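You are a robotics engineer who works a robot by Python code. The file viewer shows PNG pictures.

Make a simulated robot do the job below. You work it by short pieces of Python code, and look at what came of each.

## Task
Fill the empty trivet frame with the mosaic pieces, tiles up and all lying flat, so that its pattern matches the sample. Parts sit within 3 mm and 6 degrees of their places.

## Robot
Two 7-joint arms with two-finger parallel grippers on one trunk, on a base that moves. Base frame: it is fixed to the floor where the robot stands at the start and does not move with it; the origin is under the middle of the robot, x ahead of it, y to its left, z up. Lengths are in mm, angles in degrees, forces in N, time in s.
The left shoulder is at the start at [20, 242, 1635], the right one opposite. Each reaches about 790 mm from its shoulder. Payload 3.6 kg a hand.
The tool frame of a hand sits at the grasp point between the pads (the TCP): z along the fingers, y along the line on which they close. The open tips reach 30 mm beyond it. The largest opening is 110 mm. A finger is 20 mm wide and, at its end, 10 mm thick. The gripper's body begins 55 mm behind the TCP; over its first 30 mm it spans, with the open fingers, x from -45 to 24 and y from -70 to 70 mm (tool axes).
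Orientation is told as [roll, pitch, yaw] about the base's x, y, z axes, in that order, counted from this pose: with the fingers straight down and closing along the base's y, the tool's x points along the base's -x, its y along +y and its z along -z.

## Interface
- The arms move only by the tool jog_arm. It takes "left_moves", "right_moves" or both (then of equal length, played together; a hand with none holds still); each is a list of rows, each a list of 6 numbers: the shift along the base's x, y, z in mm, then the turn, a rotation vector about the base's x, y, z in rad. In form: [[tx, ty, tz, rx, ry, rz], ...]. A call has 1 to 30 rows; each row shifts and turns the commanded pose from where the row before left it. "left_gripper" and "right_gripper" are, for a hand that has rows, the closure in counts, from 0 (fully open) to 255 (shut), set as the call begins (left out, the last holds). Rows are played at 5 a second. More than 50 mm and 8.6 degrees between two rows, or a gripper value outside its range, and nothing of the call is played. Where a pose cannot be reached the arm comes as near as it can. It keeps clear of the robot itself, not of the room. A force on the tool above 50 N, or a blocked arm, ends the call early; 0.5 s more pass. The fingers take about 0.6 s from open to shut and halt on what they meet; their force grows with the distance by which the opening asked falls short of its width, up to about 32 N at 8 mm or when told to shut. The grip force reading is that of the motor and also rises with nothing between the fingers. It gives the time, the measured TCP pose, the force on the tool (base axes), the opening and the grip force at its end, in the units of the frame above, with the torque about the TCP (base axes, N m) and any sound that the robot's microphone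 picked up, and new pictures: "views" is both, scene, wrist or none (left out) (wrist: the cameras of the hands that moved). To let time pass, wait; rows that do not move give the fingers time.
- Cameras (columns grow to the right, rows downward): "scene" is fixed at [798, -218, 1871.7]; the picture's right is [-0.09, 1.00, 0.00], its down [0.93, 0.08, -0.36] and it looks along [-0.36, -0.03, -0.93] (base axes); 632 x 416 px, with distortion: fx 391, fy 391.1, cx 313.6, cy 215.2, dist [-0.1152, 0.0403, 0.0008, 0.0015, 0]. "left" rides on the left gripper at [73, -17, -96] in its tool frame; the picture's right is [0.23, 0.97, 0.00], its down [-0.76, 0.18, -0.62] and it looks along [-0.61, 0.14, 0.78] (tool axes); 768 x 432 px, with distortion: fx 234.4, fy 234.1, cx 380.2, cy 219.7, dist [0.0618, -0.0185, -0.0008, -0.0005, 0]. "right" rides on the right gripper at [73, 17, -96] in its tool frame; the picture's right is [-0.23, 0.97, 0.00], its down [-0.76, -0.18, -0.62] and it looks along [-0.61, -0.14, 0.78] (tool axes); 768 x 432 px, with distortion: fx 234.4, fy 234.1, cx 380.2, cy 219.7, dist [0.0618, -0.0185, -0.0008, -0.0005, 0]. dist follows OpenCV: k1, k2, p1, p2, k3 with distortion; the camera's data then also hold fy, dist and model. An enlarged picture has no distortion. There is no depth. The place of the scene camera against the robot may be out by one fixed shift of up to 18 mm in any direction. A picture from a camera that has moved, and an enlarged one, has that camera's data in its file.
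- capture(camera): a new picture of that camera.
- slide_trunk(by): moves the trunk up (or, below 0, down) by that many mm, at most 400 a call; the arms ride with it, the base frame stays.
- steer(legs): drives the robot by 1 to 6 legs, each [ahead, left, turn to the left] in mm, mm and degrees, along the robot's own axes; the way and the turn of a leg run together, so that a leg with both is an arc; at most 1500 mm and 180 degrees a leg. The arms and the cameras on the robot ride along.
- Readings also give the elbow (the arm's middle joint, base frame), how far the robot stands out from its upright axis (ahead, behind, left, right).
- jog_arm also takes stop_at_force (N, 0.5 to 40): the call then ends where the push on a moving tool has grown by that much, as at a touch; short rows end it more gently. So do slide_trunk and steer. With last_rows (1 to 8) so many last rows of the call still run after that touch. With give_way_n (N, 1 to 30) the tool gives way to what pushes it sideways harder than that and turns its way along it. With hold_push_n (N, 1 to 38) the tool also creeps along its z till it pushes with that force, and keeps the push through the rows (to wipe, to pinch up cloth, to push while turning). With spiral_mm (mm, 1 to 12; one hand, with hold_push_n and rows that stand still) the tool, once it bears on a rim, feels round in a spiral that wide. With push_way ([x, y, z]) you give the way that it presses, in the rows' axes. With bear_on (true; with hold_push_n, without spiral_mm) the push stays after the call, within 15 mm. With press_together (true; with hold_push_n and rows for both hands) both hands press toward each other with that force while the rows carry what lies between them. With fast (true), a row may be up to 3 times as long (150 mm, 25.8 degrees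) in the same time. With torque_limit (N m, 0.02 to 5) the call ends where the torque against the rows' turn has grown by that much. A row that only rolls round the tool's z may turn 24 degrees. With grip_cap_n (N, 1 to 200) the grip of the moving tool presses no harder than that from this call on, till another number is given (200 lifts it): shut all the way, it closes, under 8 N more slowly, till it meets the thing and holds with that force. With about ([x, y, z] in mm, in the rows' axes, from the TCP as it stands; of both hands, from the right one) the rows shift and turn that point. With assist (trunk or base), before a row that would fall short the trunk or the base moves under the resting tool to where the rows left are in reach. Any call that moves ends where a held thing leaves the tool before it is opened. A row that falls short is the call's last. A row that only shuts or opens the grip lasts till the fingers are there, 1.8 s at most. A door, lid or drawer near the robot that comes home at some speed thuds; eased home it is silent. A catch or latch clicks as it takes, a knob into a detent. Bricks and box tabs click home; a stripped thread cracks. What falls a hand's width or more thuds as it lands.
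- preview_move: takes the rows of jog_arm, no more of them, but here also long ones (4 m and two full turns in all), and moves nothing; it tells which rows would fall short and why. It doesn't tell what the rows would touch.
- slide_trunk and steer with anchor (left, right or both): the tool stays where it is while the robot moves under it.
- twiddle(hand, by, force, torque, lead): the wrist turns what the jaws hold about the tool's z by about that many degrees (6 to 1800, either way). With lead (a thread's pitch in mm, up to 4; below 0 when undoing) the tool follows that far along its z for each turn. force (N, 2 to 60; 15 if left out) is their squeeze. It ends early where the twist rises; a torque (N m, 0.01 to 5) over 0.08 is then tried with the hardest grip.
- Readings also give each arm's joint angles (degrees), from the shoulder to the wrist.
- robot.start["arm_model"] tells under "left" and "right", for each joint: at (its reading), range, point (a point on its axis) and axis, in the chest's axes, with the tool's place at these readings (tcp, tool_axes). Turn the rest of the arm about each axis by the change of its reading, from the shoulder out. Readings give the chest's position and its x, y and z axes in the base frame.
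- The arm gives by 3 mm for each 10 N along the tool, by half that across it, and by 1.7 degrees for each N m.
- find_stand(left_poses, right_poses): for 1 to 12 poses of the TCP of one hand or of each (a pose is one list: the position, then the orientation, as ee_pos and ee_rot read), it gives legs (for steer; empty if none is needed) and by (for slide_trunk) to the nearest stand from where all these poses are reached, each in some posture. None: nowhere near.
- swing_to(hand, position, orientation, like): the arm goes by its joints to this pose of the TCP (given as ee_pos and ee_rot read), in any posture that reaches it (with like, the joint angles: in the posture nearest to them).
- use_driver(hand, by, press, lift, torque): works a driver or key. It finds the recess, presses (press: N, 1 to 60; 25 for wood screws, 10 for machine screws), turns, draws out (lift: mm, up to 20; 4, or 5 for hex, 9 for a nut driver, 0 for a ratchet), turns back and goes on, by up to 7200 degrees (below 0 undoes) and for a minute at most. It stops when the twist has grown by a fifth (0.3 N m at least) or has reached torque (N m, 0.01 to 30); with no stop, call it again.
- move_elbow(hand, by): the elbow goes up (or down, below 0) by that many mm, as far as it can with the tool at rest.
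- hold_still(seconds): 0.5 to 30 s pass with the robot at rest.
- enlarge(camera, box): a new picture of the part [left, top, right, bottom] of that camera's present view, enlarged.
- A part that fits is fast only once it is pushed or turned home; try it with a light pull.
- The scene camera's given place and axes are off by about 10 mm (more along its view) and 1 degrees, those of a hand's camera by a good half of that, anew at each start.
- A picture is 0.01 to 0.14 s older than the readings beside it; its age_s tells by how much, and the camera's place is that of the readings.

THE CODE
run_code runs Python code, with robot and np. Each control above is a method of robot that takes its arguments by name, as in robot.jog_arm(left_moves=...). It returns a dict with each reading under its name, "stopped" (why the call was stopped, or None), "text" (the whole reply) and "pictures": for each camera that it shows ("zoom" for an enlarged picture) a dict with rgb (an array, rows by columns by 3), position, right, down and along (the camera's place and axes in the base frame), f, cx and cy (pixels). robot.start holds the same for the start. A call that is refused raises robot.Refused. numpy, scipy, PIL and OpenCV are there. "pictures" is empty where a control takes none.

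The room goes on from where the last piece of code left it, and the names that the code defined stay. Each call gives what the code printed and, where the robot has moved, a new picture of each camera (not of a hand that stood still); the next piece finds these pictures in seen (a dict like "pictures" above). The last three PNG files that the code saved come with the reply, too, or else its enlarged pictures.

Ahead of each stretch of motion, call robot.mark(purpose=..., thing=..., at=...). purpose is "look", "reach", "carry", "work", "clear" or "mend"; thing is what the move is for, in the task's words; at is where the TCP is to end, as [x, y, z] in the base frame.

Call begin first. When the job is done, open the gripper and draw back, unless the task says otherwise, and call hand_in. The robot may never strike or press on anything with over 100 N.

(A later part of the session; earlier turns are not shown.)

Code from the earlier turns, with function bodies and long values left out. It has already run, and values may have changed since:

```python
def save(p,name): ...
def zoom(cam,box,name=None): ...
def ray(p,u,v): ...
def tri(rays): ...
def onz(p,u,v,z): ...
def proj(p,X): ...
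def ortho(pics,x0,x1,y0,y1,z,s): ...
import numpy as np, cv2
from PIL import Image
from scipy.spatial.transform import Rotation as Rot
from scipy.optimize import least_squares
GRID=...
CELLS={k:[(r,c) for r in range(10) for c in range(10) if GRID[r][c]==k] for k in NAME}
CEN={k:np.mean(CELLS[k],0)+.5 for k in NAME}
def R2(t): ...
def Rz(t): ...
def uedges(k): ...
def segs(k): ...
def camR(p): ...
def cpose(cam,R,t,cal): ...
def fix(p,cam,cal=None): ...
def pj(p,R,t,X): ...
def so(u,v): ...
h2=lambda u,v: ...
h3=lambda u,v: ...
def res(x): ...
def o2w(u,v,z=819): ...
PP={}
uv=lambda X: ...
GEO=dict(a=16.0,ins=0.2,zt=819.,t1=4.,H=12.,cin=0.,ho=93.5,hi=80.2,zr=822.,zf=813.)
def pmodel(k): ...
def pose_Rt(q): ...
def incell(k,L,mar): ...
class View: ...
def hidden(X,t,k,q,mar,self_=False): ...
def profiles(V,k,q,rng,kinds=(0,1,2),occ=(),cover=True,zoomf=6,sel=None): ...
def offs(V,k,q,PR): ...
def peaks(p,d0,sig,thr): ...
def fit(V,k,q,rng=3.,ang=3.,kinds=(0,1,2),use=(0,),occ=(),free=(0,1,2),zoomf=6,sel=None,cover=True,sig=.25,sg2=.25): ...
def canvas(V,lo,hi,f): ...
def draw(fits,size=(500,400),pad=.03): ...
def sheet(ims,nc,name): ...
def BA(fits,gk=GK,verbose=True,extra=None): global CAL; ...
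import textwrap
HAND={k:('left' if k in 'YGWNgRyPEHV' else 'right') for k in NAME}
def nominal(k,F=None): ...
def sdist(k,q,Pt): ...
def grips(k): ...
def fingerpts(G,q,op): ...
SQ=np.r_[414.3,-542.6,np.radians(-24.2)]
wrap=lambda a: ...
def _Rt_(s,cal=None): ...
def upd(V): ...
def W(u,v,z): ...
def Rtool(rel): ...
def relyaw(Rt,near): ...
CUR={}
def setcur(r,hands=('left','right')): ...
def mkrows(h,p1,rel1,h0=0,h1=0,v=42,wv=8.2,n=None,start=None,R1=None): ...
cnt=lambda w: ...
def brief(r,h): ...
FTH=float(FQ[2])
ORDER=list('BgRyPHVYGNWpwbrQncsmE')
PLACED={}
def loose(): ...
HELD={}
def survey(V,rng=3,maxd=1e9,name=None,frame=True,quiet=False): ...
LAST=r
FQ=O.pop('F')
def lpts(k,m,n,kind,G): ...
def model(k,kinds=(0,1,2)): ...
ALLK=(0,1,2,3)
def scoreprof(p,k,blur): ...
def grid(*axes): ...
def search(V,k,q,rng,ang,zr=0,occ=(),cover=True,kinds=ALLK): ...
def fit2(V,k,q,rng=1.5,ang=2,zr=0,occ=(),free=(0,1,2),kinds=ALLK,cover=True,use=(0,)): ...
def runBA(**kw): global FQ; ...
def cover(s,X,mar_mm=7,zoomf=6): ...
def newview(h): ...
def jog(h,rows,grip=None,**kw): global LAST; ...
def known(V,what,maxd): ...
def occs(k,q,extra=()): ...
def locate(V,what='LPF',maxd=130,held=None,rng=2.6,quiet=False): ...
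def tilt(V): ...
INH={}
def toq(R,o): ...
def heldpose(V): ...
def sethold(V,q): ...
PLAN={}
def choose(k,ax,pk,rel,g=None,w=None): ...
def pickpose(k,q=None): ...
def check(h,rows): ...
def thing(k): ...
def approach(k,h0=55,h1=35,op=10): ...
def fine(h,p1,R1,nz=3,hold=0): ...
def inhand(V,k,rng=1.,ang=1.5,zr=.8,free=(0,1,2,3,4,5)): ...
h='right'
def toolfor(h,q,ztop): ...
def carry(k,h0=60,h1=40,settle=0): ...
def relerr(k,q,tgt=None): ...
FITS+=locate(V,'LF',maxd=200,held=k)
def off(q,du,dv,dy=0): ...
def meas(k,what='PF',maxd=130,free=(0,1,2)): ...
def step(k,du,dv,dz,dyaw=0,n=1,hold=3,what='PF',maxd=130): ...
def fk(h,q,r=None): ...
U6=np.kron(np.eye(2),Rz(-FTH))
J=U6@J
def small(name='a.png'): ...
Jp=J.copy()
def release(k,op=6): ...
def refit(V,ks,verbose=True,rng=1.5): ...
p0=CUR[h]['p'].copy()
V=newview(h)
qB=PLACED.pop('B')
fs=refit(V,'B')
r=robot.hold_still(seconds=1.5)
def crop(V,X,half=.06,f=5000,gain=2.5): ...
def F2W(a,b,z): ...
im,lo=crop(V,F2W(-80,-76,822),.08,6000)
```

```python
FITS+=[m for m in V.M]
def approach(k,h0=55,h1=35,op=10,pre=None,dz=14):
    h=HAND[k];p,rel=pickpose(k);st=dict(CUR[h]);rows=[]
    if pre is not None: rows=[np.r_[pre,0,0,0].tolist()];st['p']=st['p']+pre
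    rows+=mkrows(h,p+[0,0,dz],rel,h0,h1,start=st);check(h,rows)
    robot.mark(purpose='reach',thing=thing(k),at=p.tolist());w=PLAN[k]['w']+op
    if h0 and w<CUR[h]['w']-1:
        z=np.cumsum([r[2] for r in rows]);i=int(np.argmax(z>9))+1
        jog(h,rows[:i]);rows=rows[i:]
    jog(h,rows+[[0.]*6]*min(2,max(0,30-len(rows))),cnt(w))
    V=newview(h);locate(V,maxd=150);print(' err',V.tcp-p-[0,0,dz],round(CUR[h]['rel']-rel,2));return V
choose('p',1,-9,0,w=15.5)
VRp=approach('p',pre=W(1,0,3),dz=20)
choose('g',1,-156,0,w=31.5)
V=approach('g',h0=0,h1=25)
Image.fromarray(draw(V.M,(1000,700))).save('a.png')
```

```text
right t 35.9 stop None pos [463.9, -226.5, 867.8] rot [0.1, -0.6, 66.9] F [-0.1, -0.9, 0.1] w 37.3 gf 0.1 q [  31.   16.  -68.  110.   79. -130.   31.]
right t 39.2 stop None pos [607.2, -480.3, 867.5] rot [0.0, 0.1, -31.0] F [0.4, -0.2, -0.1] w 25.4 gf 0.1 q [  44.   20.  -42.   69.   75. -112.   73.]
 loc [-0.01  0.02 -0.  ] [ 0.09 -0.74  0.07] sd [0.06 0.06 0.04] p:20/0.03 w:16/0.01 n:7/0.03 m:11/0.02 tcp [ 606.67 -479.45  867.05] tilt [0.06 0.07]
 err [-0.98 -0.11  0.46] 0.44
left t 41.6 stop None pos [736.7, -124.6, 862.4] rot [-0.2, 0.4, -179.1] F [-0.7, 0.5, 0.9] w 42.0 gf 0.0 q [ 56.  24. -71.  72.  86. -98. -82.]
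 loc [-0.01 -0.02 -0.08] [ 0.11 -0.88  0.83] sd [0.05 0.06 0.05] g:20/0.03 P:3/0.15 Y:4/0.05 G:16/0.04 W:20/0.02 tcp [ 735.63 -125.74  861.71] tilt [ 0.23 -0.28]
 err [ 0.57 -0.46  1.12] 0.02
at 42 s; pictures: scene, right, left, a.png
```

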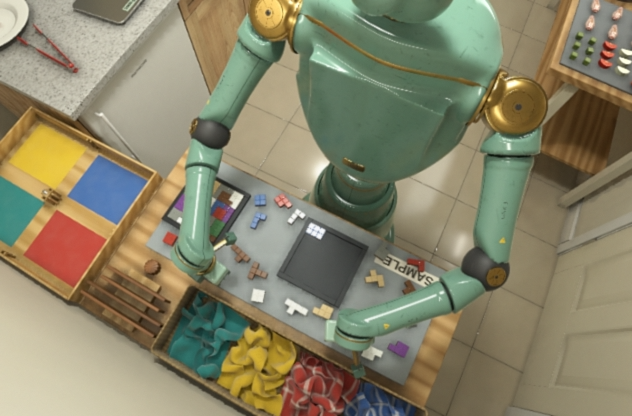

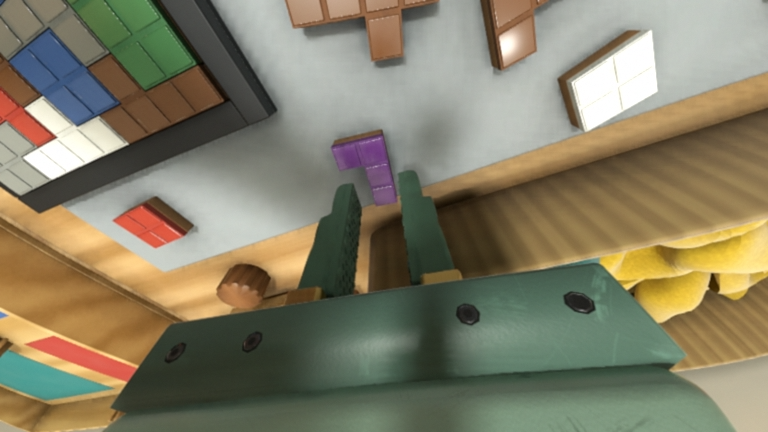

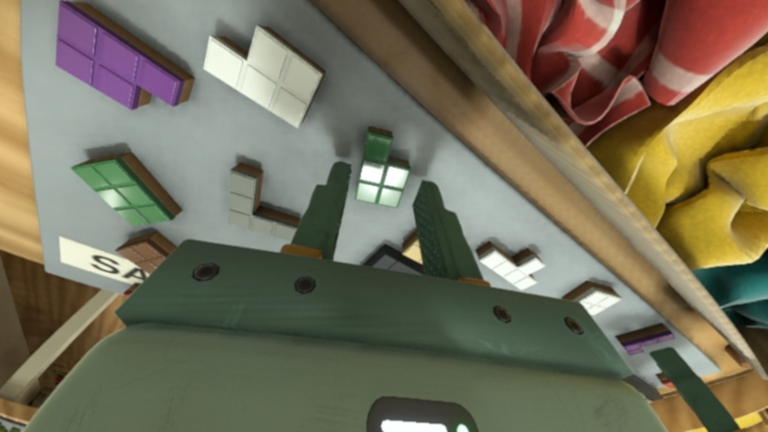

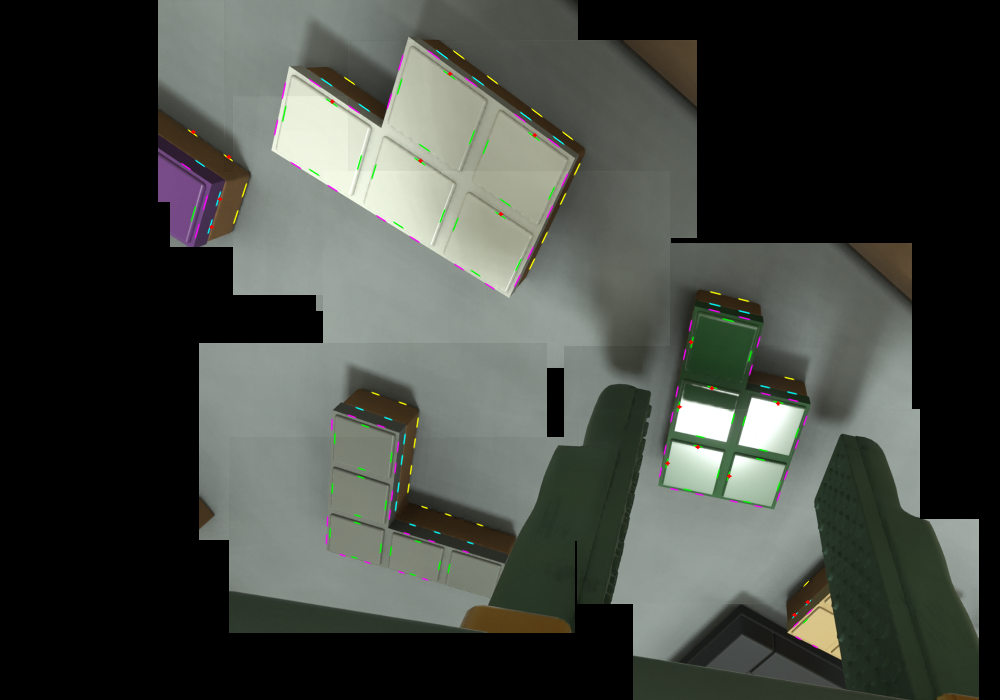

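```python
FITS+=V.M+VRp.M
def runBA2(**kw):
    old={k:relerr(k,PLACED[k]) for k in PLACED};global FITS
    O=runBA(**kw)
    for k in old:PLACED[k]=off(nominal(k),*old[k])
runBA2();locate(V,maxd=150)
lib=r'''
CUM={h:[np.zeros(3),np.eye(3)] for h in('left','right')};LOG=[];ROWS=[]
_jog=jog
def jog(h,rows,grip=None,**kw):
    for x in rows:
        CUM[h][0]=CUM[h][0]+x[:3];CUM[h][1]=Rot.from_rotvec(x[3:]).as_matrix()@CUM[h][1]
    ROWS.append((h,np.array(rows),grip));return _jog(h,rows,grip,**kw)
def logv(V,tag):
    h=V.cam;e=V.tcp-CUM[h][0];R0=CUM[h][1].T@V.Rt
    L=[l for l in LOG if l['h']==h];ref=L[0] if L else dict(e=e,R0=R0)
    rv=np.degrees(Rot.from_matrix(V.Rt@(CUM[h][1]@ref['R0']).T).as_rotvec());d=e-ref['e']
    LOG.append(dict(h=h,tag=tag,e=e,R0=R0,d=np.r_[uv(d),d[2]],rv=np.r_[uv(rv),rv[2]],q=np.array(LAST[h+'_joint angles']),nrows=len(ROWS),tcp=V.tcp.copy(),Rt=V.Rt.copy(),r={x:LAST[x] for x in('chest axes','chest position')}))
    print('  track',tag,LOG[-1]['d'],LOG[-1]['rv'])
DEP=4.;CAP=10
def grasp(k):
    h=HAND[k];p,rel=pickpose(k);robot.mark(purpose='reach',thing=thing(k),at=p.tolist())
    jog(h,fine(h,p,Rtool(rel)))
    jog(h,[[0.]*6],255,grip_cap_n=CAP);HELD[h]=k
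    G=PLAN[k];R=Rtool(G['rel']).T@Rz(FTH);INH[h]=(R,R@np.r_[-G['g'],0]+[0,0,30-G.get('dep',DEP)])
    V=newview(h);locate(V,maxd=190,held=k);logv(V,'grip')
    q=heldpose(V);r=fit2(V,k,np.r_[q[:3],GEO['zt']],rng=1.8,ang=2,zr=.6,free=(0,1,2,3),occ=occs(k,q));sethold(V,r['q']);V.H=r
    print(' gripped',k,'dz %.2f'%(r['q'][3]-GEO['zt']),INH[h][1],r['n_'],round(r['rms'],3))
    assert abs(CUR[h]['w']-G['w']+1)<1.5 and INH[h][1][2]<27.6
    return V
def carry(k,h0=60,h1=35,hov=15.5,du=0,dv=0):
    h=HAND[k];p,Rt=toolfor(h,off(nominal(k),du,dv),GEO['zp']+hov+3.5);rel=relyaw(Rt,PLAN[k]['rel'])
    rows=mkrows(h,p,rel,h0,h1,R1=Rt,v=36)+[[0,0,-2.2,0,0,0],[0,0,-1.3,0,0,0]];check(h,rows)
    robot.mark(purpose='carry',thing=thing(k),at=(p-[0,0,hov]).tolist());n=len(rows)
    jog(h,rows+[[0.]*6]*(4 if n>30 else min(4,30-n)))
    if 26<n<=30:setcur(robot.hold_still(seconds=.6))
def meas(k,what=None,maxd=None,free=(0,1,2)):
    V=newview(HAND[k]);locate(V,what or WHAT,maxd=maxd or MAXD,held=k);r=inhand(V,k,free=free,zr=0);logv(V,'place '+k)
    print(' => off nominal',relerr(k,r['q']),'above seat %.2f'%(r['q'][3]-GEO['zp']),'gaps',gaps(k,r['q']));return V
WHAT='LPF';MAXD=150
def gaplist(k,q):
    out=[]
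    for (r,c) in CELLS[k]:
        for i,n in enumerate([(-1,0),(1,0),(0,-1),(0,1)]):
            a,b=r+n[0],c+n[1];j=GRID[a][b] if 0<=a<10 and 0<=b<10 else 'F'
            if j==k or (j!='F' and j not in PLACED):continue
            n=np.array(n,float)
            for s in(-.5,.5):
                x=np.array([r+.5,c+.5])+.5*n+s*np.array([-n[1],n[0]])
                pk=q[:2]+R2(q[2])@((x-CEN[k])*GEO['a']-n*GEO['ins'])
                pj_=FQ[:2]+R2(FQ[2])@((x-5)*GEO['a']+n*.27) if j=='F' else PLACED[j][:2]+R2(PLACED[j][2])@((x-CEN[j])*GEO['a']+n*GEO['ins'])
                out.append((i,j,(pj_-pk)@R2(FQ[2])@n))
    return out
def gaps(k,q):
    L=gaplist(k,q);s=[]
    for i,nm in enumerate(('-u','+u','-v','+v')):
        l=[x for x in L if x[0]==i]
        if l:m=min(l,key=lambda x:x[2]);s.append('%s %.2f(%s)'%(nm,m[2],m[1]))
    return ' '.join(s)
'''
open('lib8.py','w').write(lib);exec(lib)
logv(V,'hover');k='g';h='left'
V=grasp(k);im=draw([V.H],(700,550),.15)
carry(k,du=.3,dv=.3);V=meas(k);refit(V,'B');sheet([im,draw([V.H],(700,550),.3)],2,'a.png')
```

```text
scene [-1.38  0.92  0.25] [ 3.08 -3.32  9.71] sd [0.04 0.03 0.03] [0.58 0.78 0.67]
left [ 0.08 -0.04 -0.42] [-1.98  1.54 -0.91] sd [0.02 0.03 0.03] [0.1  0.11 0.38]
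right [-0.3  -0.25  0.46] [ 1.21 -3.79  4.35] sd [0.01 0.03 0.03] [0.09 0.09 0.36]
{'a': (16.043, 0.011), 'ins': (0.286, 0.005), 'zt': (821.546, 0.361), 't1': (4.047, 0.026), 'H': (12.833, 0.046), 'cin': (0.133, 0.022), 'ho': (94.049, 0.058), 'hi': (80.826, 0.05), 'zr': (822.053, 0.361), 'zf': (814.106, 0.364), 'dw': (0.794, 0.115), 'pin': (1.348, 0.007), 'ph': (0.587, 0.018), 'hb': (80.411, 0.052), 'zp': (826.645, 0.369)} tip hw 9.54 med 0.29
finger res [ 0.63  0.67  0.03  0.29 -1.07 -0.59 -0.36  0.32  0.12  0.85 -0.17 -0.78  0.58 -0.87  0.18  0.84 -0.04 -0.27 -0.12 -0.52  0.18  0.08 -0.28  0.46 -0.64 -0.33
  0.36  0.08]
right [ 0.01  0.01 -0.03] [-0.1   0.91 -1.06]
left [-0.    0.01 -0.02] [ 0.17  0.44 -0.25]
right [ 0.01 -0.03 -0.05] [ 0.76 -0.27 -0.03]
left [ 0.04 -0.03  0.04] [-0.41  0.18  0.71]
right [-0.02 -0.02  0.04] [-0.55 -0.14 -0.51]
right [-0.02  0.01  0.01] [-0.8  -0.64  0.63]
right [0.03 0.02 0.02] [ 0.49  0.14 -0.81]
right [0.02 0.03 0.  ] [-0.13 -0.66 -0.38]
left [-0.01 -0.01 -0.05] [ 0.11 -0.53  0.7 ]
right [-0.02  0.02 -0.  ] [ 0.14 -0.53  0.06]
 loc [-0.01 -0.02 -0.06] [ 0.08 -0.55  0.71] sd [0.05 0.06 0.05] g:20/0.02 P:3/0.02 Y:4/0.03 G:16/0.03 W:20/0.00 tcp [ 735.6  -125.44  861.59] tilt [ 0.23 -0.28]
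  track hover [0. 0. 0.] [0. 0. 0.]
left t 43.0 stop None pos [733.9, -126.3, 848.4] rot [0.3, -0.1, -179.1] F [-1.1, 0.6, 0.0] w 42.0 gf 0.0 q [ 55.  23. -71.  70.  85. -95. -85.]
left t 44.4 stop None pos [733.8, -126.6, 848.8] rot [0.3, -0.2, -179.2] F [-0.7, 0.4, -0.1] w 31.1 gf 8.8 q [ 55.  23. -71.  70.  85. -95. -85.]
 loc [ 0.01 -0.04  0.02] [ 0.04 -0.15  0.92] sd [0.04 0.04 0.05] P:2/0.04 V:18/0.02 G:20/0.03 W:20/0.01 E:14/0.04 tcp [ 735.07 -126.16  847.91] tilt [-0.27  0.32]
  track grip [ 0.46 -1.09  0.36] [-0.37  0.19  0.01]
 gripped g dz 0.09 [-0.12 -1.52 26.27] 11 0.014
left t 50.1 stop None pos [499.1, -246.0, 868.3] rot [0.2, -0.1, -23.1] F [0.5, 0.0, -0.5] w 30.7 gf 8.9 q [  51.    6.  -85.   92.   83. -111.  119.]
 loc [ 0.01  0.02 -0.01] [-0.19  0.17 -0.24] sd [0.06 0.03 0.03] b:20/0.02 s:13/0.02 B:17/0.09 F:36/0.10 tcp [ 499.14 -245.53  868.43] tilt [ 0.14 -0.24]
 held g dq [-0.07  0.08  0.  ] dyaw 0.08 tilt [0.02 0.16] z 842.16 in tool [-0.02 -1.47 26.27] n 11 rms 0.094
  track place g [-0.2  -0.9   0.38] [ 0.22 -0.17 -0.29]
 => off nominal [-0.54  0.52 -0.22] above seat 15.52 gaps -u -0.05(B) -v 0.99(F)
 seats B[ 0.02 -0.28 -0.23](17/0.02)
at 50 s; pictures: scene, left, a.png
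```

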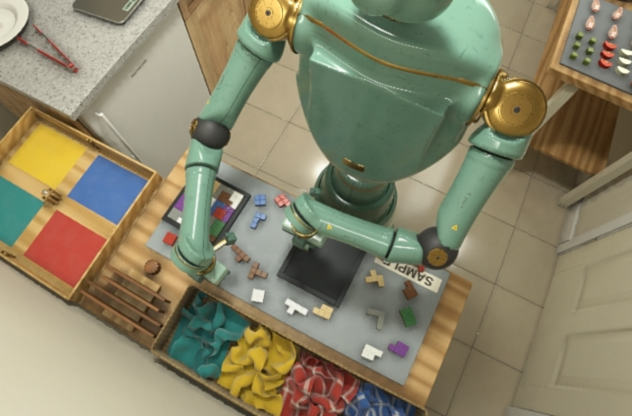

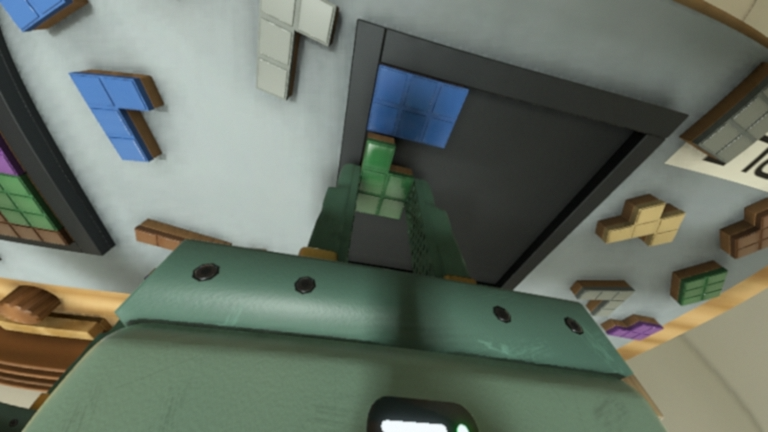

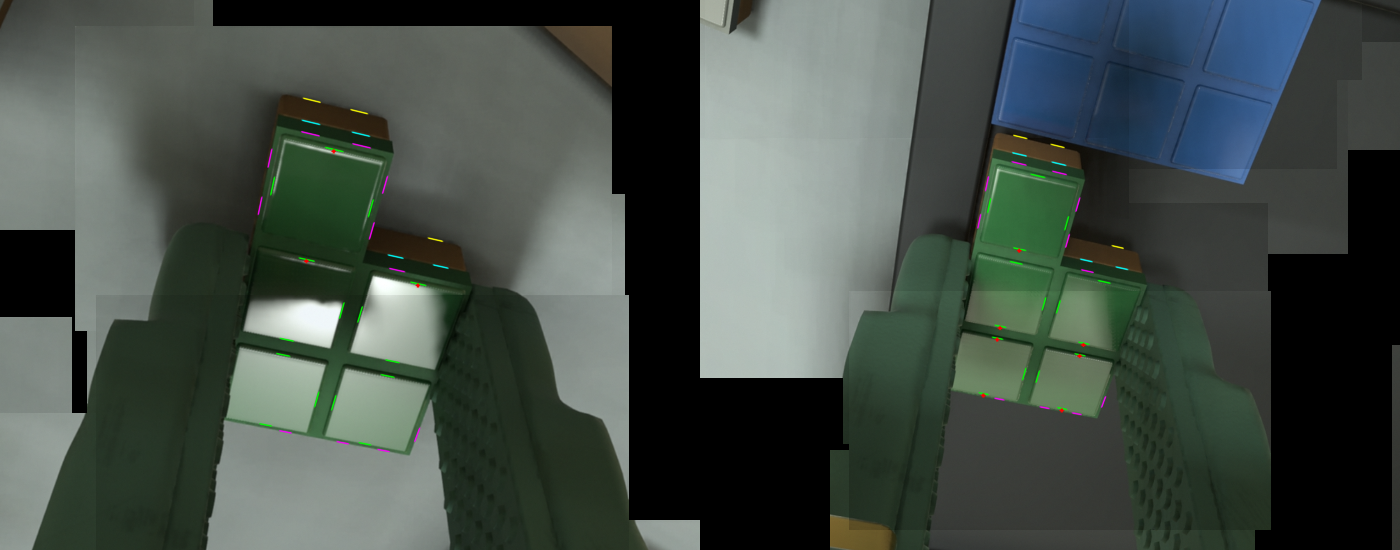

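```python
r=V.H;print(np.c_[r['m'],r['n'],r['e']][r['kd']==0])
r6=fit(V,k,r['q'],rng=0,kinds=ALLK,free=range(6),cover=False,sig=.15);print(relerr(k,r6['q']),r6['q'][3]-r['q'][3],np.degrees(r6['q'][4:]),r6['rms'])
Image.fromarray(draw([V.H],(1200,1100),.05)).save('a.png')
```

```text
[[-1.7  -0.19 -1.    0.   -0.12]
 [-1.7  -0.61 -1.    0.   -0.11]
 [-0.99  0.1   0.    1.    0.01]
 [-1.41  0.1   0.    1.    0.01]
 [-1.41 -0.9   0.   -1.   -0.04]
 [-0.99 -0.9   0.   -1.    0.02]
 [-0.7   0.39 -1.    0.   -0.15]
 [ 1.3  -0.19  1.    0.   -0.14]
 [ 1.3   0.39  1.    0.   -0.13]
 [ 1.3   0.81  1.    0.   -0.1 ]
 [ 1.01  1.1   0.    1.   -0.03]]
[-0.44  0.41 -0.53] -0.1155439597921486 [0.11 0.72] 0.017535336988919507
at 50 s; pictures: a.png
```

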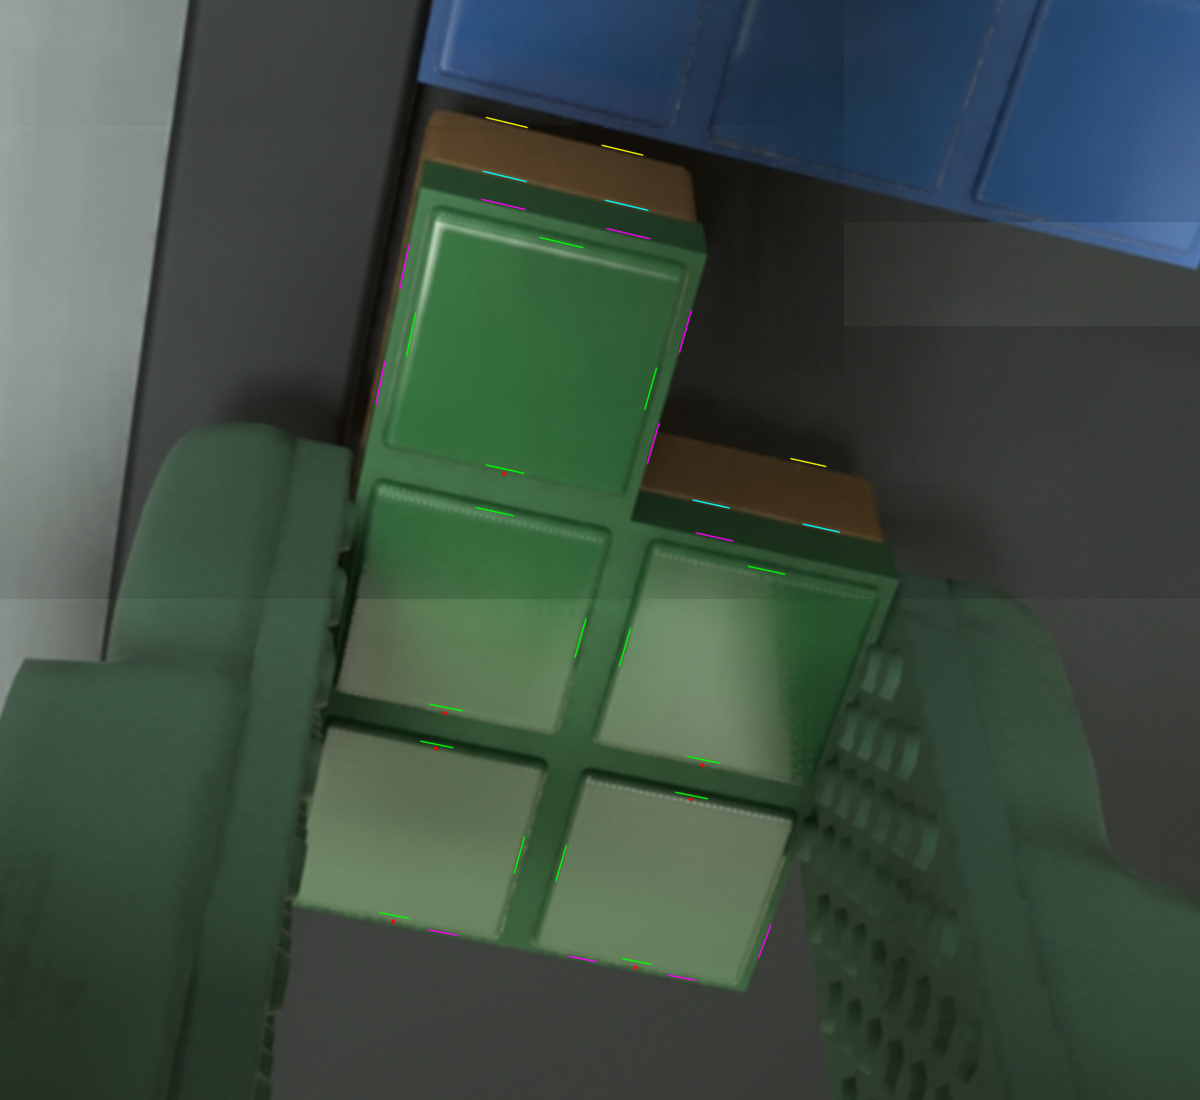

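```python
src=open('lib2.py').read().replace("-.7,","-.1,");open('lib2.py','w').write(src)
i=src.index("    def free(s,X):");j=src.index("    def tile_for");exec(textwrap.dedent(src[i:j]));View.free=free
lib=r'''
def inhand(V,k,rng=1.,ang=1.5,zr=.5,free=None,sz=.3,st=.6):
    q0=heldpose(V);r=fit2(V,k,q0,rng=rng,ang=ang,zr=zr,free=(0,1,2,3),occ=occs(k,q0));t0=np.radians(tilt(V))
    for it in range(2):
        w=np.where(r['kd']==0,1/.03,np.where(r['kd']==2,1/.5,1/.2))
        def f(q):
            R,o=pose_Rt(q);e=((V.nrm(lpts(k,r['m'],r['n'],r['kd'],GEO)@R.T+o)-r['xy'])*r['nn']).sum(1)/r['sc']*w
            return np.r_[np.sign(e)*np.sqrt(8*(np.sqrt(1+e*e/4)-1)),(q[3]-q0[3])/sz,(q[4:]-t0)/np.radians(st)]
        s=least_squares(f,r['q'],x_scale=[1,1,.03,1,.03,.03]);q=s.x
        r=fit(V,k,q,rng=0,kinds=ALLK,cover=False,sig=.15,occ=occs(k,q));r['q']=q
    sd=np.sqrt(np.diag(np.linalg.inv(s.jac.T@s.jac)))
    sethold(V,q);R,o=INH[V.cam];V.H=r
    print(' held',k,'slip',q[[0,1,3]]-q0[[0,1,3]],'%.2f'%np.degrees(q[2]-q0[2]),'tilt',np.degrees(q[4:]),'in tool',o,'n',r['n_'],'rms %.3f'%r['rms'],'sd',sd[:2],'%.2f'%np.degrees(sd[2]))
    return r
def goto(k,du,dv,dy,above,nz=3,hold=4,level=True,m=True,**kw):
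    h=HAND[k];q=off(nominal(k),du,dv,dy);p,Rt=toolfor(h,q,GEO['zp']+above)
    if not level:
        cur=toq(CUR[h]['R']@INH[h][0],np.zeros(3));Rt=Rz(np.radians(wrap(np.degrees(q[2]-cur[2]))))@CUR[h]['R'];p=np.r_[q[:2],GEO['zp']+above]-Rt@INH[h][1]
    jog(h,fine(h,p,Rt,nz,hold),**kw)
    if m:return meas(k)
def show(V,pad=.3): Image.fromarray(draw([V.H],(800,600),pad)).save('a.png')
'''
open('lib9.py','w').write(lib);exec(lib)
r=inhand(V,k);print(relerr(k,r['q']))
V=goto(k,.4,.2,0,1.5,nz=4);show(V)
```

```text
held g slip [ 0.07 -0.03 -0.07] -0.01 tilt [0.55 0.56] in tool [-0.1  -1.48 26.33] n 11 rms 0.021 sd [0.08 0.02] 0.05
[-0.47  0.51 -0.22]
left t 51.8 stop None pos [500.1, -245.4, 854.4] rot [-0.2, -1.0, -22.8] F [-0.2, -0.5, -0.2] w 30.7 gf 9.1 q [  50.    6.  -86.   91.   79. -108.  117.]
 loc [-0.02  0.01 -0.  ] [-0.3   0.13  0.18] sd [0.05 0.05 0.04] s:13/0.01 B:17/0.03 F:35/0.05 tcp [ 499.21 -245.08  854.14] tilt [-0.56 -0.72]
 held g slip [-0.   -0.01 -0.03] -0.01 tilt [-0.14 -0.03] in tool [-0.1  -1.49 26.36] n 11 rms 0.024 sd [0.09 0.02] 0.05
  track place g [-0.83 -0.28  0.05] [ 0.06 -0.15 -0.16]
 => off nominal [-0.23  0.74  0.11] above seat 1.15 gaps -u 0.36(B) -v 1.24(F)
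at 52 s; pictures: scene, left, a.png
```

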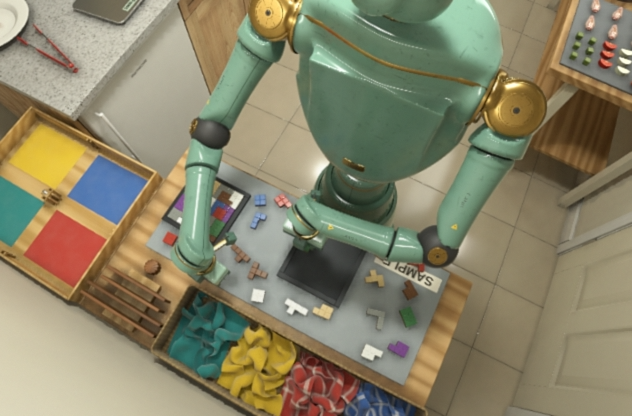

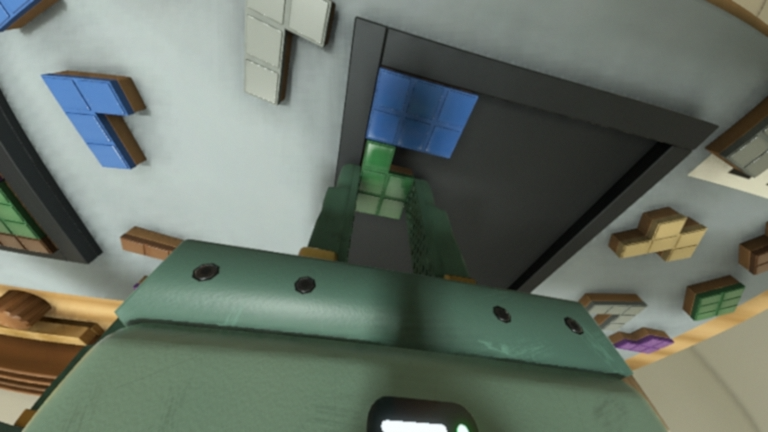

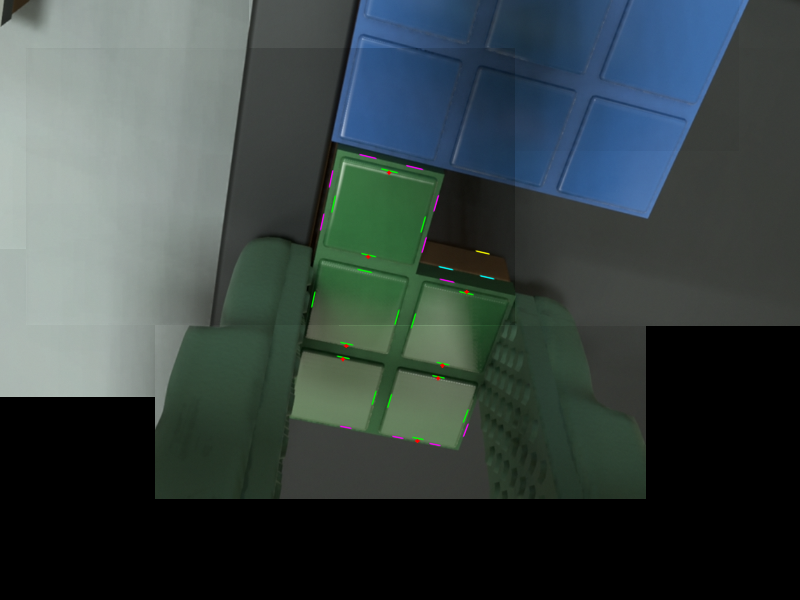

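```python
V=goto(k,.1,-.2,0,.8,nz=1,level=False,grip_cap_n=3)
e=relerr(k,V.H['q'])
if np.abs(e[:2]-[.1,-.2]).max()<.3: V=release(k);logv(V,'open')
else: show(V)
```

```text
left t 52.9 stop None pos [497.3, -245.6, 853.4] rot [-0.1, -1.0, -22.9] F [-0.6, 1.3, -1.0] w 31.2 gf 4.4 q [  50.    6.  -86.   90.   79. -108.  117.]
 loc [ 0.02 -0.01  0.06] [-0.75 -0.82  0.71] sd [0.05 0.05 0.04] s:13/0.02 B:20/0.02 F:35/0.05 tcp [ 498.71 -245.93  853.6 ] tilt [-0.47 -0.76]
 held g slip [-0.07 -0.01  0.12] -0.03 tilt [0.02 0.02] in tool [-0.04 -1.53 26.24] n 12 rms 0.022 sd [0.09 0.02] 0.05
  track place g [-1.29 -0.31 -0.15] [ 0.15 -0.15 -0.08]
 => off nominal [-0.42 -0.23  0.05] above seat 0.72 gaps -u 0.17(B) -v 0.30(F)
at 53 s; pictures: scene, a.png
```

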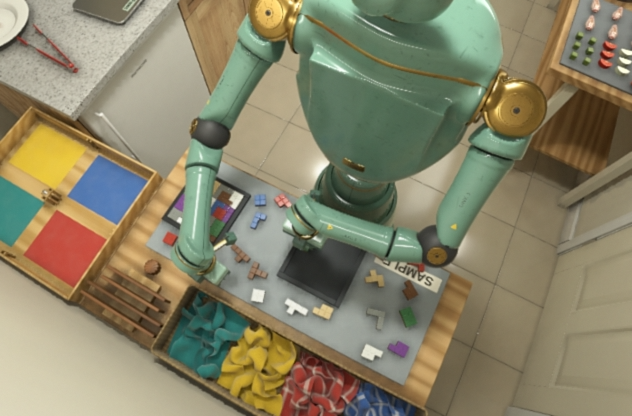

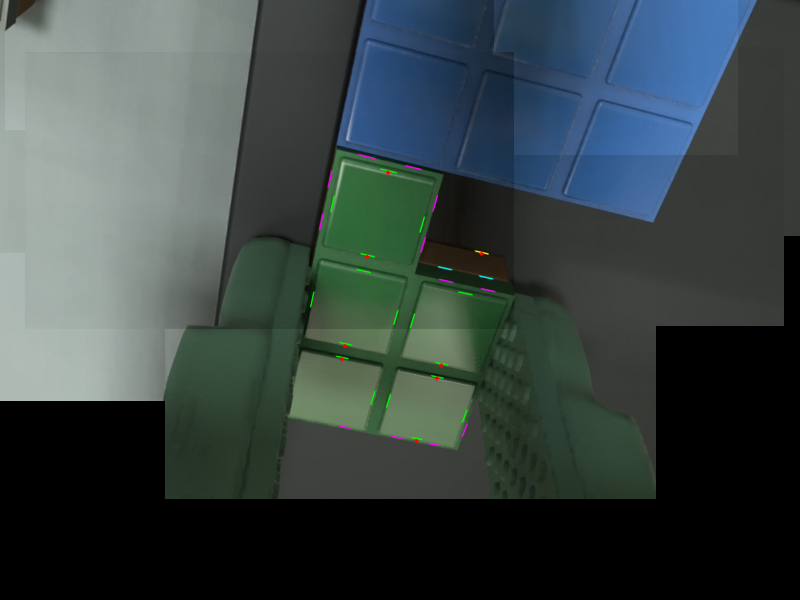

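```python
def jana(h,last=6):
    L=[l for l in LOG if l['h']==h][-last:]
    with np.printoptions(precision=3):
        for a,b in zip(L[:-1],L[1:]):
            J=fk(h,b['q'],b['r'])[2];Ji=np.linalg.pinv(J);rows=[x[1] for x in ROWS[a['nrows']:b['nrows']] if x[0]==h]
            if not rows:continue
            c=np.vstack(rows).sum(0);c[3:]=np.degrees(c[3:])
            if np.abs(c[:3]).max()>30:continue
            g=np.r_[b['tcp']-a['tcp'],np.degrees(Rot.from_matrix(b['Rt']@a['Rt'].T).as_rotvec())]
            print(b['tag'],'cmd',U6@c,'got',U6@g);print('   cmd',Ji@c,'\n   got',Ji@g,'\n   read',b['q']-a['q'])
        print('null',np.linalg.svd(J)[2][-1]);print(U6@J)
jana('left')
```

```text
grip cmd [ -0.67    0.219 -14.045  -0.32    0.164  -0.017] got [ -0.21   -0.868 -13.683  -0.688   0.351  -0.01 ]
   cmd [-1.036 -0.885  0.011 -2.465 -1.424  2.406 -2.299] 
   got [-0.997 -1.023  0.184 -2.759 -1.084  2.477 -2.621] 
   read [-1.  -1.   0.2 -2.6 -1.2  2.4 -2.5]
place g cmd [  0.525  -0.179 -13.961  -0.291  -0.728   0.225] got [ -0.106   0.445 -14.288  -0.452  -0.716   0.344]
   cmd [-1.395 -0.107 -0.408 -1.69  -3.423  2.751 -1.924] 
   got [-1.515  0.111 -0.386 -1.43  -3.579  2.925 -1.872] 
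   read [-1.5  0.1 -0.3 -1.3 -3.7  2.9 -1.9]
place g cmd [ 0.332 -0.939 -0.348  0.    -0.    -0.112] got [-0.128 -0.977 -0.545  0.089  0.    -0.028]
   cmd [-0.003 -0.188  0.001 -0.28  -0.062  0.095 -0.225] 
   got [-0.021 -0.237 -0.062 -0.287 -0.047 -0.007 -0.018] 
   read [ 0.  -0.2 -0.1 -0.4  0.  -0.1 -0.1]
null [ 0.516  0.039 -0.603  0.     0.234  0.546  0.124]
[[ 7.547  3.384  4.214 -3.222 -3.286 -1.305  0.001]
 [ 0.073  8.863 -1.847 -3.367 -0.438 -2.558 -0.002]
 [ 4.963 -3.415  3.977  3.506 -0.058 -0.021  0.   ]
 [ 0.009  0.701 -0.708 -0.693 -0.132 -0.78  -0.018]
 [-1.     0.007 -0.113 -0.083  0.991  0.394  0.   ]
 [ 0.     0.713  0.698 -0.716  0.013  0.486  1.   ]]
at 53 s; pictures: none, as the robot has not moved
```

```python
def release(k,op=5):
    h=HAND[k];robot.mark(purpose='clear',thing=thing(k),at=CUR[h]['p'].tolist());q=toq(CUR[h]['R']@INH[h][0],CUR[h]['p']+CUR[h]['R']@INH[h][1])
    jog(h,[[0.]*6],cnt(PLAN[k]['w']+op))
    V=newview(h);locate(V,WHAT,maxd=MAXD,held=k);HELD.pop(h);logv(V,'open')
    r=fit2(V,k,np.r_[q[:3],GEO['zp']],rng=1.5,ang=3,occ=occs(k,q));PLACED[k]=r['q'][:3];r['placed']=True;V.H=r
    r6=fit(V,k,np.r_[r['q'],0,0],rng=0,kinds=ALLK,free=range(6),cover=False,sig=.15,occ=occs(k,q))
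    print(' placed',k,relerr(k,r['q']),'n',r['n_'],'rms %.3f'%r['rms'],'| free fit dz %.2f'%(r6['q'][3]-GEO['zp']),'tilt',np.degrees(r6['q'][4:]),'rms %.3f'%r6['rms'])
    V.S=refit(V,sorted({x[1] for x in gaplist(k,PLACED[k])}-{'F'}),rng=.8);print(' gaps',gaps(k,PLACED[k]));show(V);return V
V=goto(k,.2,-.2,0,.6,nz=1,level=False)
e=relerr(k,V.H['q'])
if np.abs(e[:2]-[.15,-.2]).max()<.35: V=release(k)
else: show(V)
```

```text
left t 54.0 stop None pos [497.6, -245.7, 853.9] rot [-0.2, -1.0, -22.9] F [-0.1, 1.5, -0.5] w 31.2 gf 4.1 q [  50.    6.  -86.   91.   80. -108.  117.]
 loc [ 0.02 -0.01  0.05] [-0.76 -0.77  0.77] sd [0.05 0.05 0.04] s:13/0.02 B:18/0.02 F:35/0.06 tcp [ 499.05 -246.01  854.14] tilt [-0.55 -0.73]
 held g slip [ 0.01  0.01 -0.03] 0.07 tilt [-0.02  0.14] in tool [-0.05 -1.52 26.27] n 12 rms 0.020 sd [0.09 0.02] 0.05
  track place g [-1.57 -0.29  0.51] [ 0.07 -0.16 -0.03]
 => off nominal [-0.07 -0.2   0.12] above seat 1.23 gaps -u 0.52(B) -v 0.30(F)
left t 55.3 stop None pos [498.8, -247.6, 854.5] rot [-0.1, -0.9, -22.9] F [-0.8, 1.1, 0.7] w 37.4 gf 0.0 q [  50.    6.  -86.   90.   80. -108.  117.]
 loc [-0.   -0.    0.16] [ 0.13 -0.33  1.09] sd [0.05 0.03 0.03] b:8/0.04 s:12/0.02 B:20/0.02 F:32/0.10 tcp [ 499.63 -246.86  854.15] tilt [-0.45 -0.66]
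  track open [-0.71 -0.85  0.52] [ 0.14 -0.05 -0.07]
 placed g [-0.32 -0.2   0.06] n 20 rms 0.124 | free fit dz -0.24 tilt [0.43 0.62] rms 0.019
 seats B[-0.02 -0.27 -0.3 ](20/0.02)
 gaps -u 0.31(B) -v 0.32(F)
at 55 s; pictures: scene, left, a.png
```

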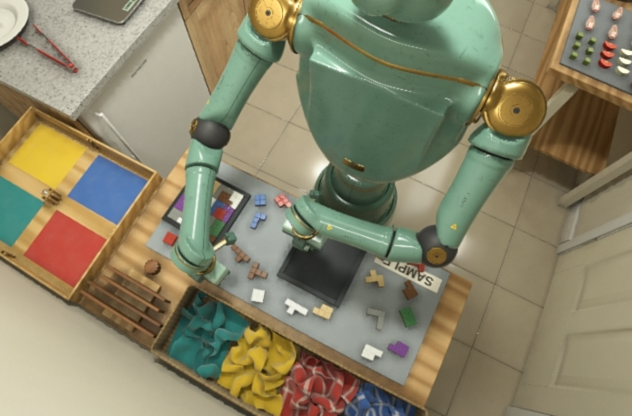

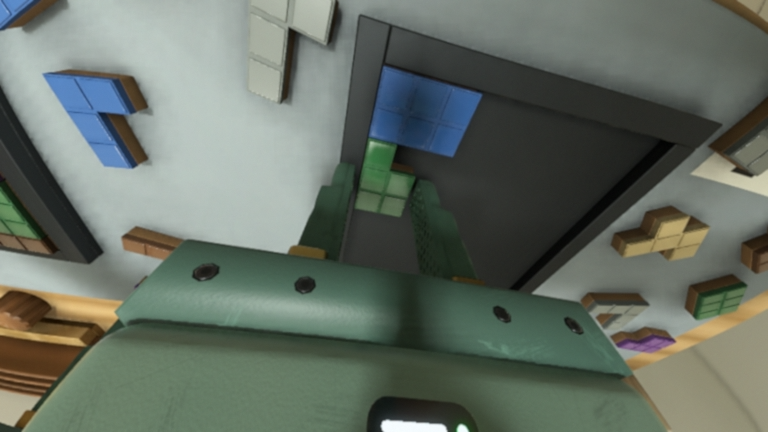

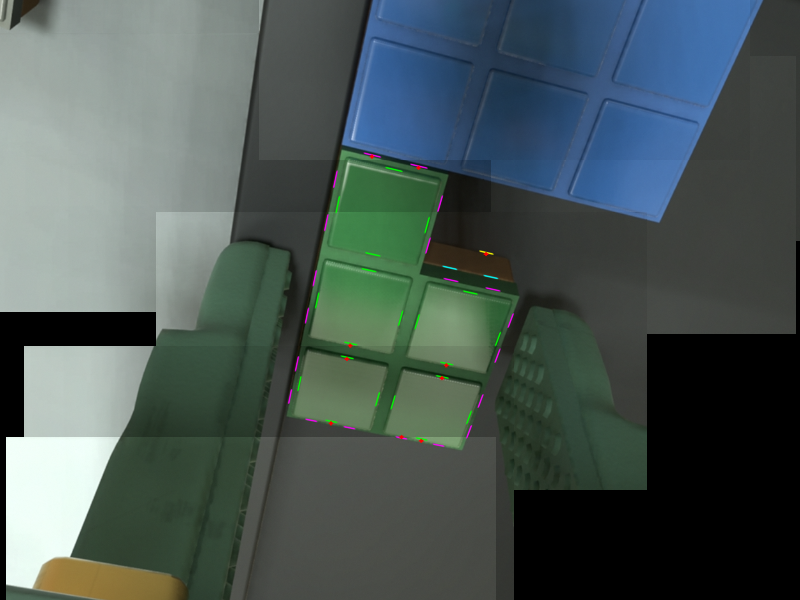

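```python
r=V.H;print(np.c_[r['m'],r['n'],r['e']][r['kd']==0])
def strips(V,r,name,kd=0):
    PR=[p for p in profiles(V,r['k'],r['q'],2.5,(0,),cover=False) if p['kd']==kd];ims=[]
    for p in PR:
        x=np.linspace(-2.5,2.5,350);d=p['d']/p['sc'];col=np.stack([np.interp(x,d,p['pr'][:,j]) for j in range(3)],1)
        im=np.tile(np.clip(col*1.5,0,255).astype(np.uint8)[None],(110,1,1));g=np.interp(x,d,p['g'])
        cv2.polylines(im,[np.c_[np.arange(350),105-np.minimum(g,25)*4].astype(np.int32)],False,(255,255,0));cv2.line(im,(175,0),(175,110),(255,0,255));cv2.putText(im,str(p['n']),(3,14),0,.45,(255,255,255));im[-2:]=0;im[:,-2:]=0;ims.append(im)
    sheet(ims,4,name)
strips(V,r,'a.png')
```

```text
[[-1.7  -0.19 -1.    0.   -0.23]
 [-1.7  -0.61 -1.    0.   -0.22]
 [-0.99  0.1   0.    1.   -0.02]
 [-1.41  0.1   0.    1.   -0.01]
 [-1.41 -0.9   0.   -1.   -0.02]
 [-0.99 -0.9   0.   -1.   -0.03]
 [-0.41 -0.9   0.   -1.   -0.01]
 [ 0.01 -0.9   0.   -1.   -0.01]
 [-0.7   0.81 -1.    0.   -0.17]
 [-0.7   0.39 -1.    0.   -0.18]
 [ 0.01  1.1   0.    1.   -0.02]
 [-0.41  1.1   0.    1.   -0.02]
 [ 1.3  -0.61  1.    0.   -0.16]
 [ 1.3  -0.19  1.    0.   -0.18]
 [ 0.59 -0.9   0.   -1.   -0.03]
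 [ 1.01 -0.9   0.   -1.   -0.04]
 [ 1.3   0.39  1.    0.   -0.2 ]
 [ 1.3   0.81  1.    0.   -0.18]
 [ 1.01  1.1   0.    1.   -0.02]
 [ 0.59  1.1   0.    1.   -0.04]]
at 55 s; pictures: a.png
```

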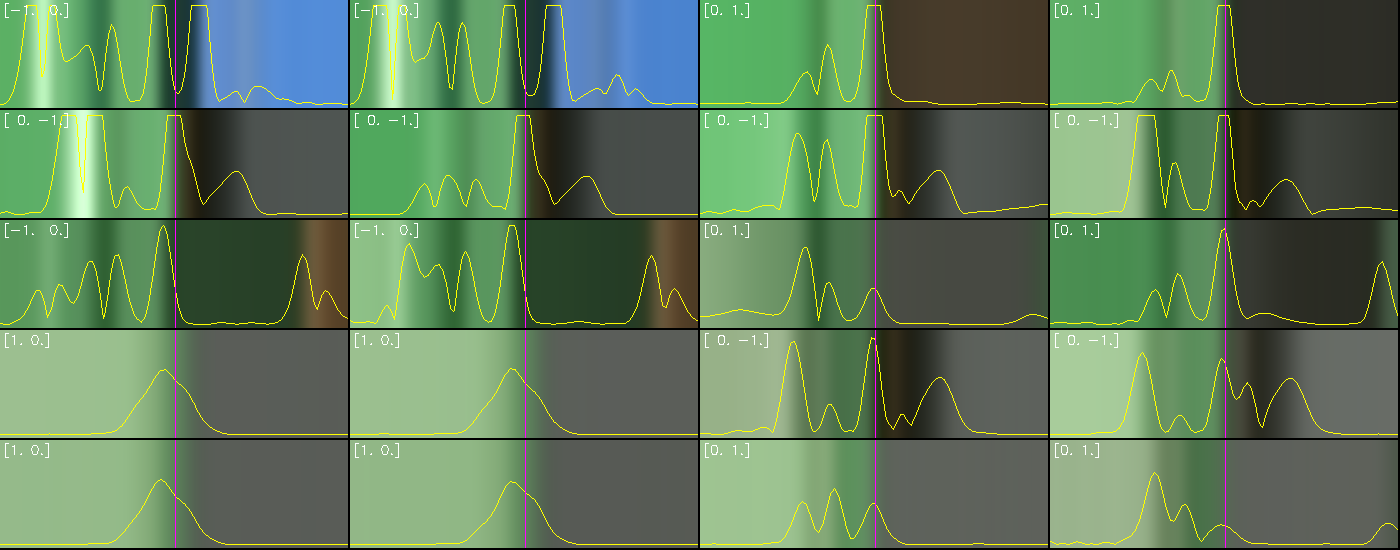

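```python
_profiles=profiles
def profiles(V,k,q,*a,**kw):
    PR=_profiles(V,k,q,*a,**kw)
    if k!='F':
        t=V.Rt_()[1];R=R2(q[2])
        for p in PR:
            d=p['X']-t
            if p['kd']==0 and (R@p['n'])@d[:2]/-d[2]>.45:p['kd']=4
    return PR
s5=open('lib5.py').read().replace("G['pin']])","G['pin'],G['ins']])").replace("G['ph']])","G['ph'],0])").replace("[1,.6,.5,1.6]","[1,.6,.5,1.6,.7]");open('lib5.py','w').write(s5);exec(s5)
src=open('lib2.py').read().replace("(0,255,0)][kd]","(0,255,0),(255,128,0)][kd]");open('lib2.py','w').write(src);exec(src[src.index('def draw('):])
s9=open('lib9.py').read().replace("t0=np.radians(tilt(V))","t0=q0[4:]").replace("sz=.3,st=.6","sz=.2,st=.3");open('lib9.py','w').write(s9);exec(s9)
locate(V,WHAT,MAXD);refit(V,'Bg')
def choose(k,ax,pk,rel,g,w):
    G=dict(ax=ax,rel=rel,g=np.array(g,float),w=w);ns={'c':4,'r':4,'w':4,'B':2,'E':2}.get(k,1)
    e=[wrap(rel+np.degrees(PP[k][2]-FTH)+360*i/ns-pk) for i in range(ns)];i=int(np.argmin(np.abs(e)));assert abs(e[i])<3,e
    G.update(sym=2*np.pi*i/ns,pk=pk+e[i]);PLAN[k]=G;q=PP[k]+[0,0,G['sym']];i=ORDER.index(k);Pt=fingerpts(G,q,5)
    cl=min([(sdist(j,PP[j],Pt).min(),j) for j in ORDER[i+1:]]+[((np.abs((Pt-F[:2])@R2(F[2])).max(1)-94.3).min(),'F') for F in(FQ,SQ)])
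    Pp=fingerpts(G,nominal(k),3);ov=min((sdist(j,nominal(j),Pp).min(),j) for j in ORDER[:i])
    own=sdist(k,q,fingerpts(dict(G,w=w+8),q,1)).min()
    print(k,'pick clear %.1f %s'%cl,'own %.1f'%own,'place clear %.1f %s'%ov,'rim' if np.abs((Pp-FQ[:2])@R2(FTH)).max()>80 else '')
ORDER=list('BgRyPHVYGNWpbQnwrsmcE')
choose('R',1,19,0,(16,12),15.5)
choose('y',1,-55,-180,(16.8,-8),31.5)
choose('P',1,-93,-180,(3,1.6),31.5)
choose('H',1,-100,-180,(-4.5,3.2),47.5)
choose('V',1,-182,0,(-16.8,6.4),15.5)
choose('Y',0,-177,-90,(3.2,10.4),47.5)
choose('G',0,-166,-90,(-9.6,12),15.5)
choose('N',0,55,-90,(6.4,23.2),15.5)
choose('W',0,2,-90,(3.2,5),47.5)
k='R';V=approach(k,pre=W(0,0,3));Image.fromarray(draw(V.M,(1000,700))).save('a.png')
```

```text
loc [ 0.   -0.01  0.16] [ 0.11 -0.34  1.07] sd [0.05 0.04 0.03] b:6/0.02 s:12/0.01 B:20/0.02 g:16/0.03 F:32/0.08 tcp [ 499.61 -246.86  854.13] tilt [-0.44 -0.66]
 seats B[-0.04 -0.28 -0.3 ](20/0.02) g[-0.15 -0.19  0.11](16/0.02)
R pick clear 21.2 N own 2.0 place clear 3.3 g 
y pick clear 22.5 H own 2.0 place clear 2.0 g 
P pick clear 24.5 E own 4.7 place clear 4.2 y rim
H pick clear 18.9 F own 4.7 place clear 0.7 P rim
V pick clear 33.0 Y own 2.0 place clear 3.3 H 
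Y pick clear 25.4 F own 4.7 place clear 2.0 R rim
G pick clear 35.3 E own 3.6 place clear 19.6 Y rim
N pick clear 48.9 E own 2.0 place clear 3.8 G 
W pick clear 82.9 E own 4.7 place clear 0.7 N rim
left t 56.1 stop None pos [500.6, -239.4, 871.1] rot [-0.2, -1.0, -22.9] F [-0.7, 0.0, 0.9] w 37.4 gf 0.0 q [  51.    8.  -85.   94.   82. -111.  120.]
left t 58.6 stop None pos [550.1, 74.1, 862.6] rot [0.1, -0.2, -3.8] F [-0.3, -0.5, 0.2] w 24.4 gf 0.1 q [ 36.  66. -79. 128.  70. -86. 110.]
 loc [0.01 0.02 0.03] [-1.5  -1.16  0.44] sd [0.06 0.08 0.06] R:18/0.05 y:12/0.02 H:4/0.02 tcp [550.03  74.31 861.56] tilt [ 0.07 -0.16]
 err [ 1.05 -0.42  0.02] 0.18
at 59 s; pictures: scene, left, a.png
```

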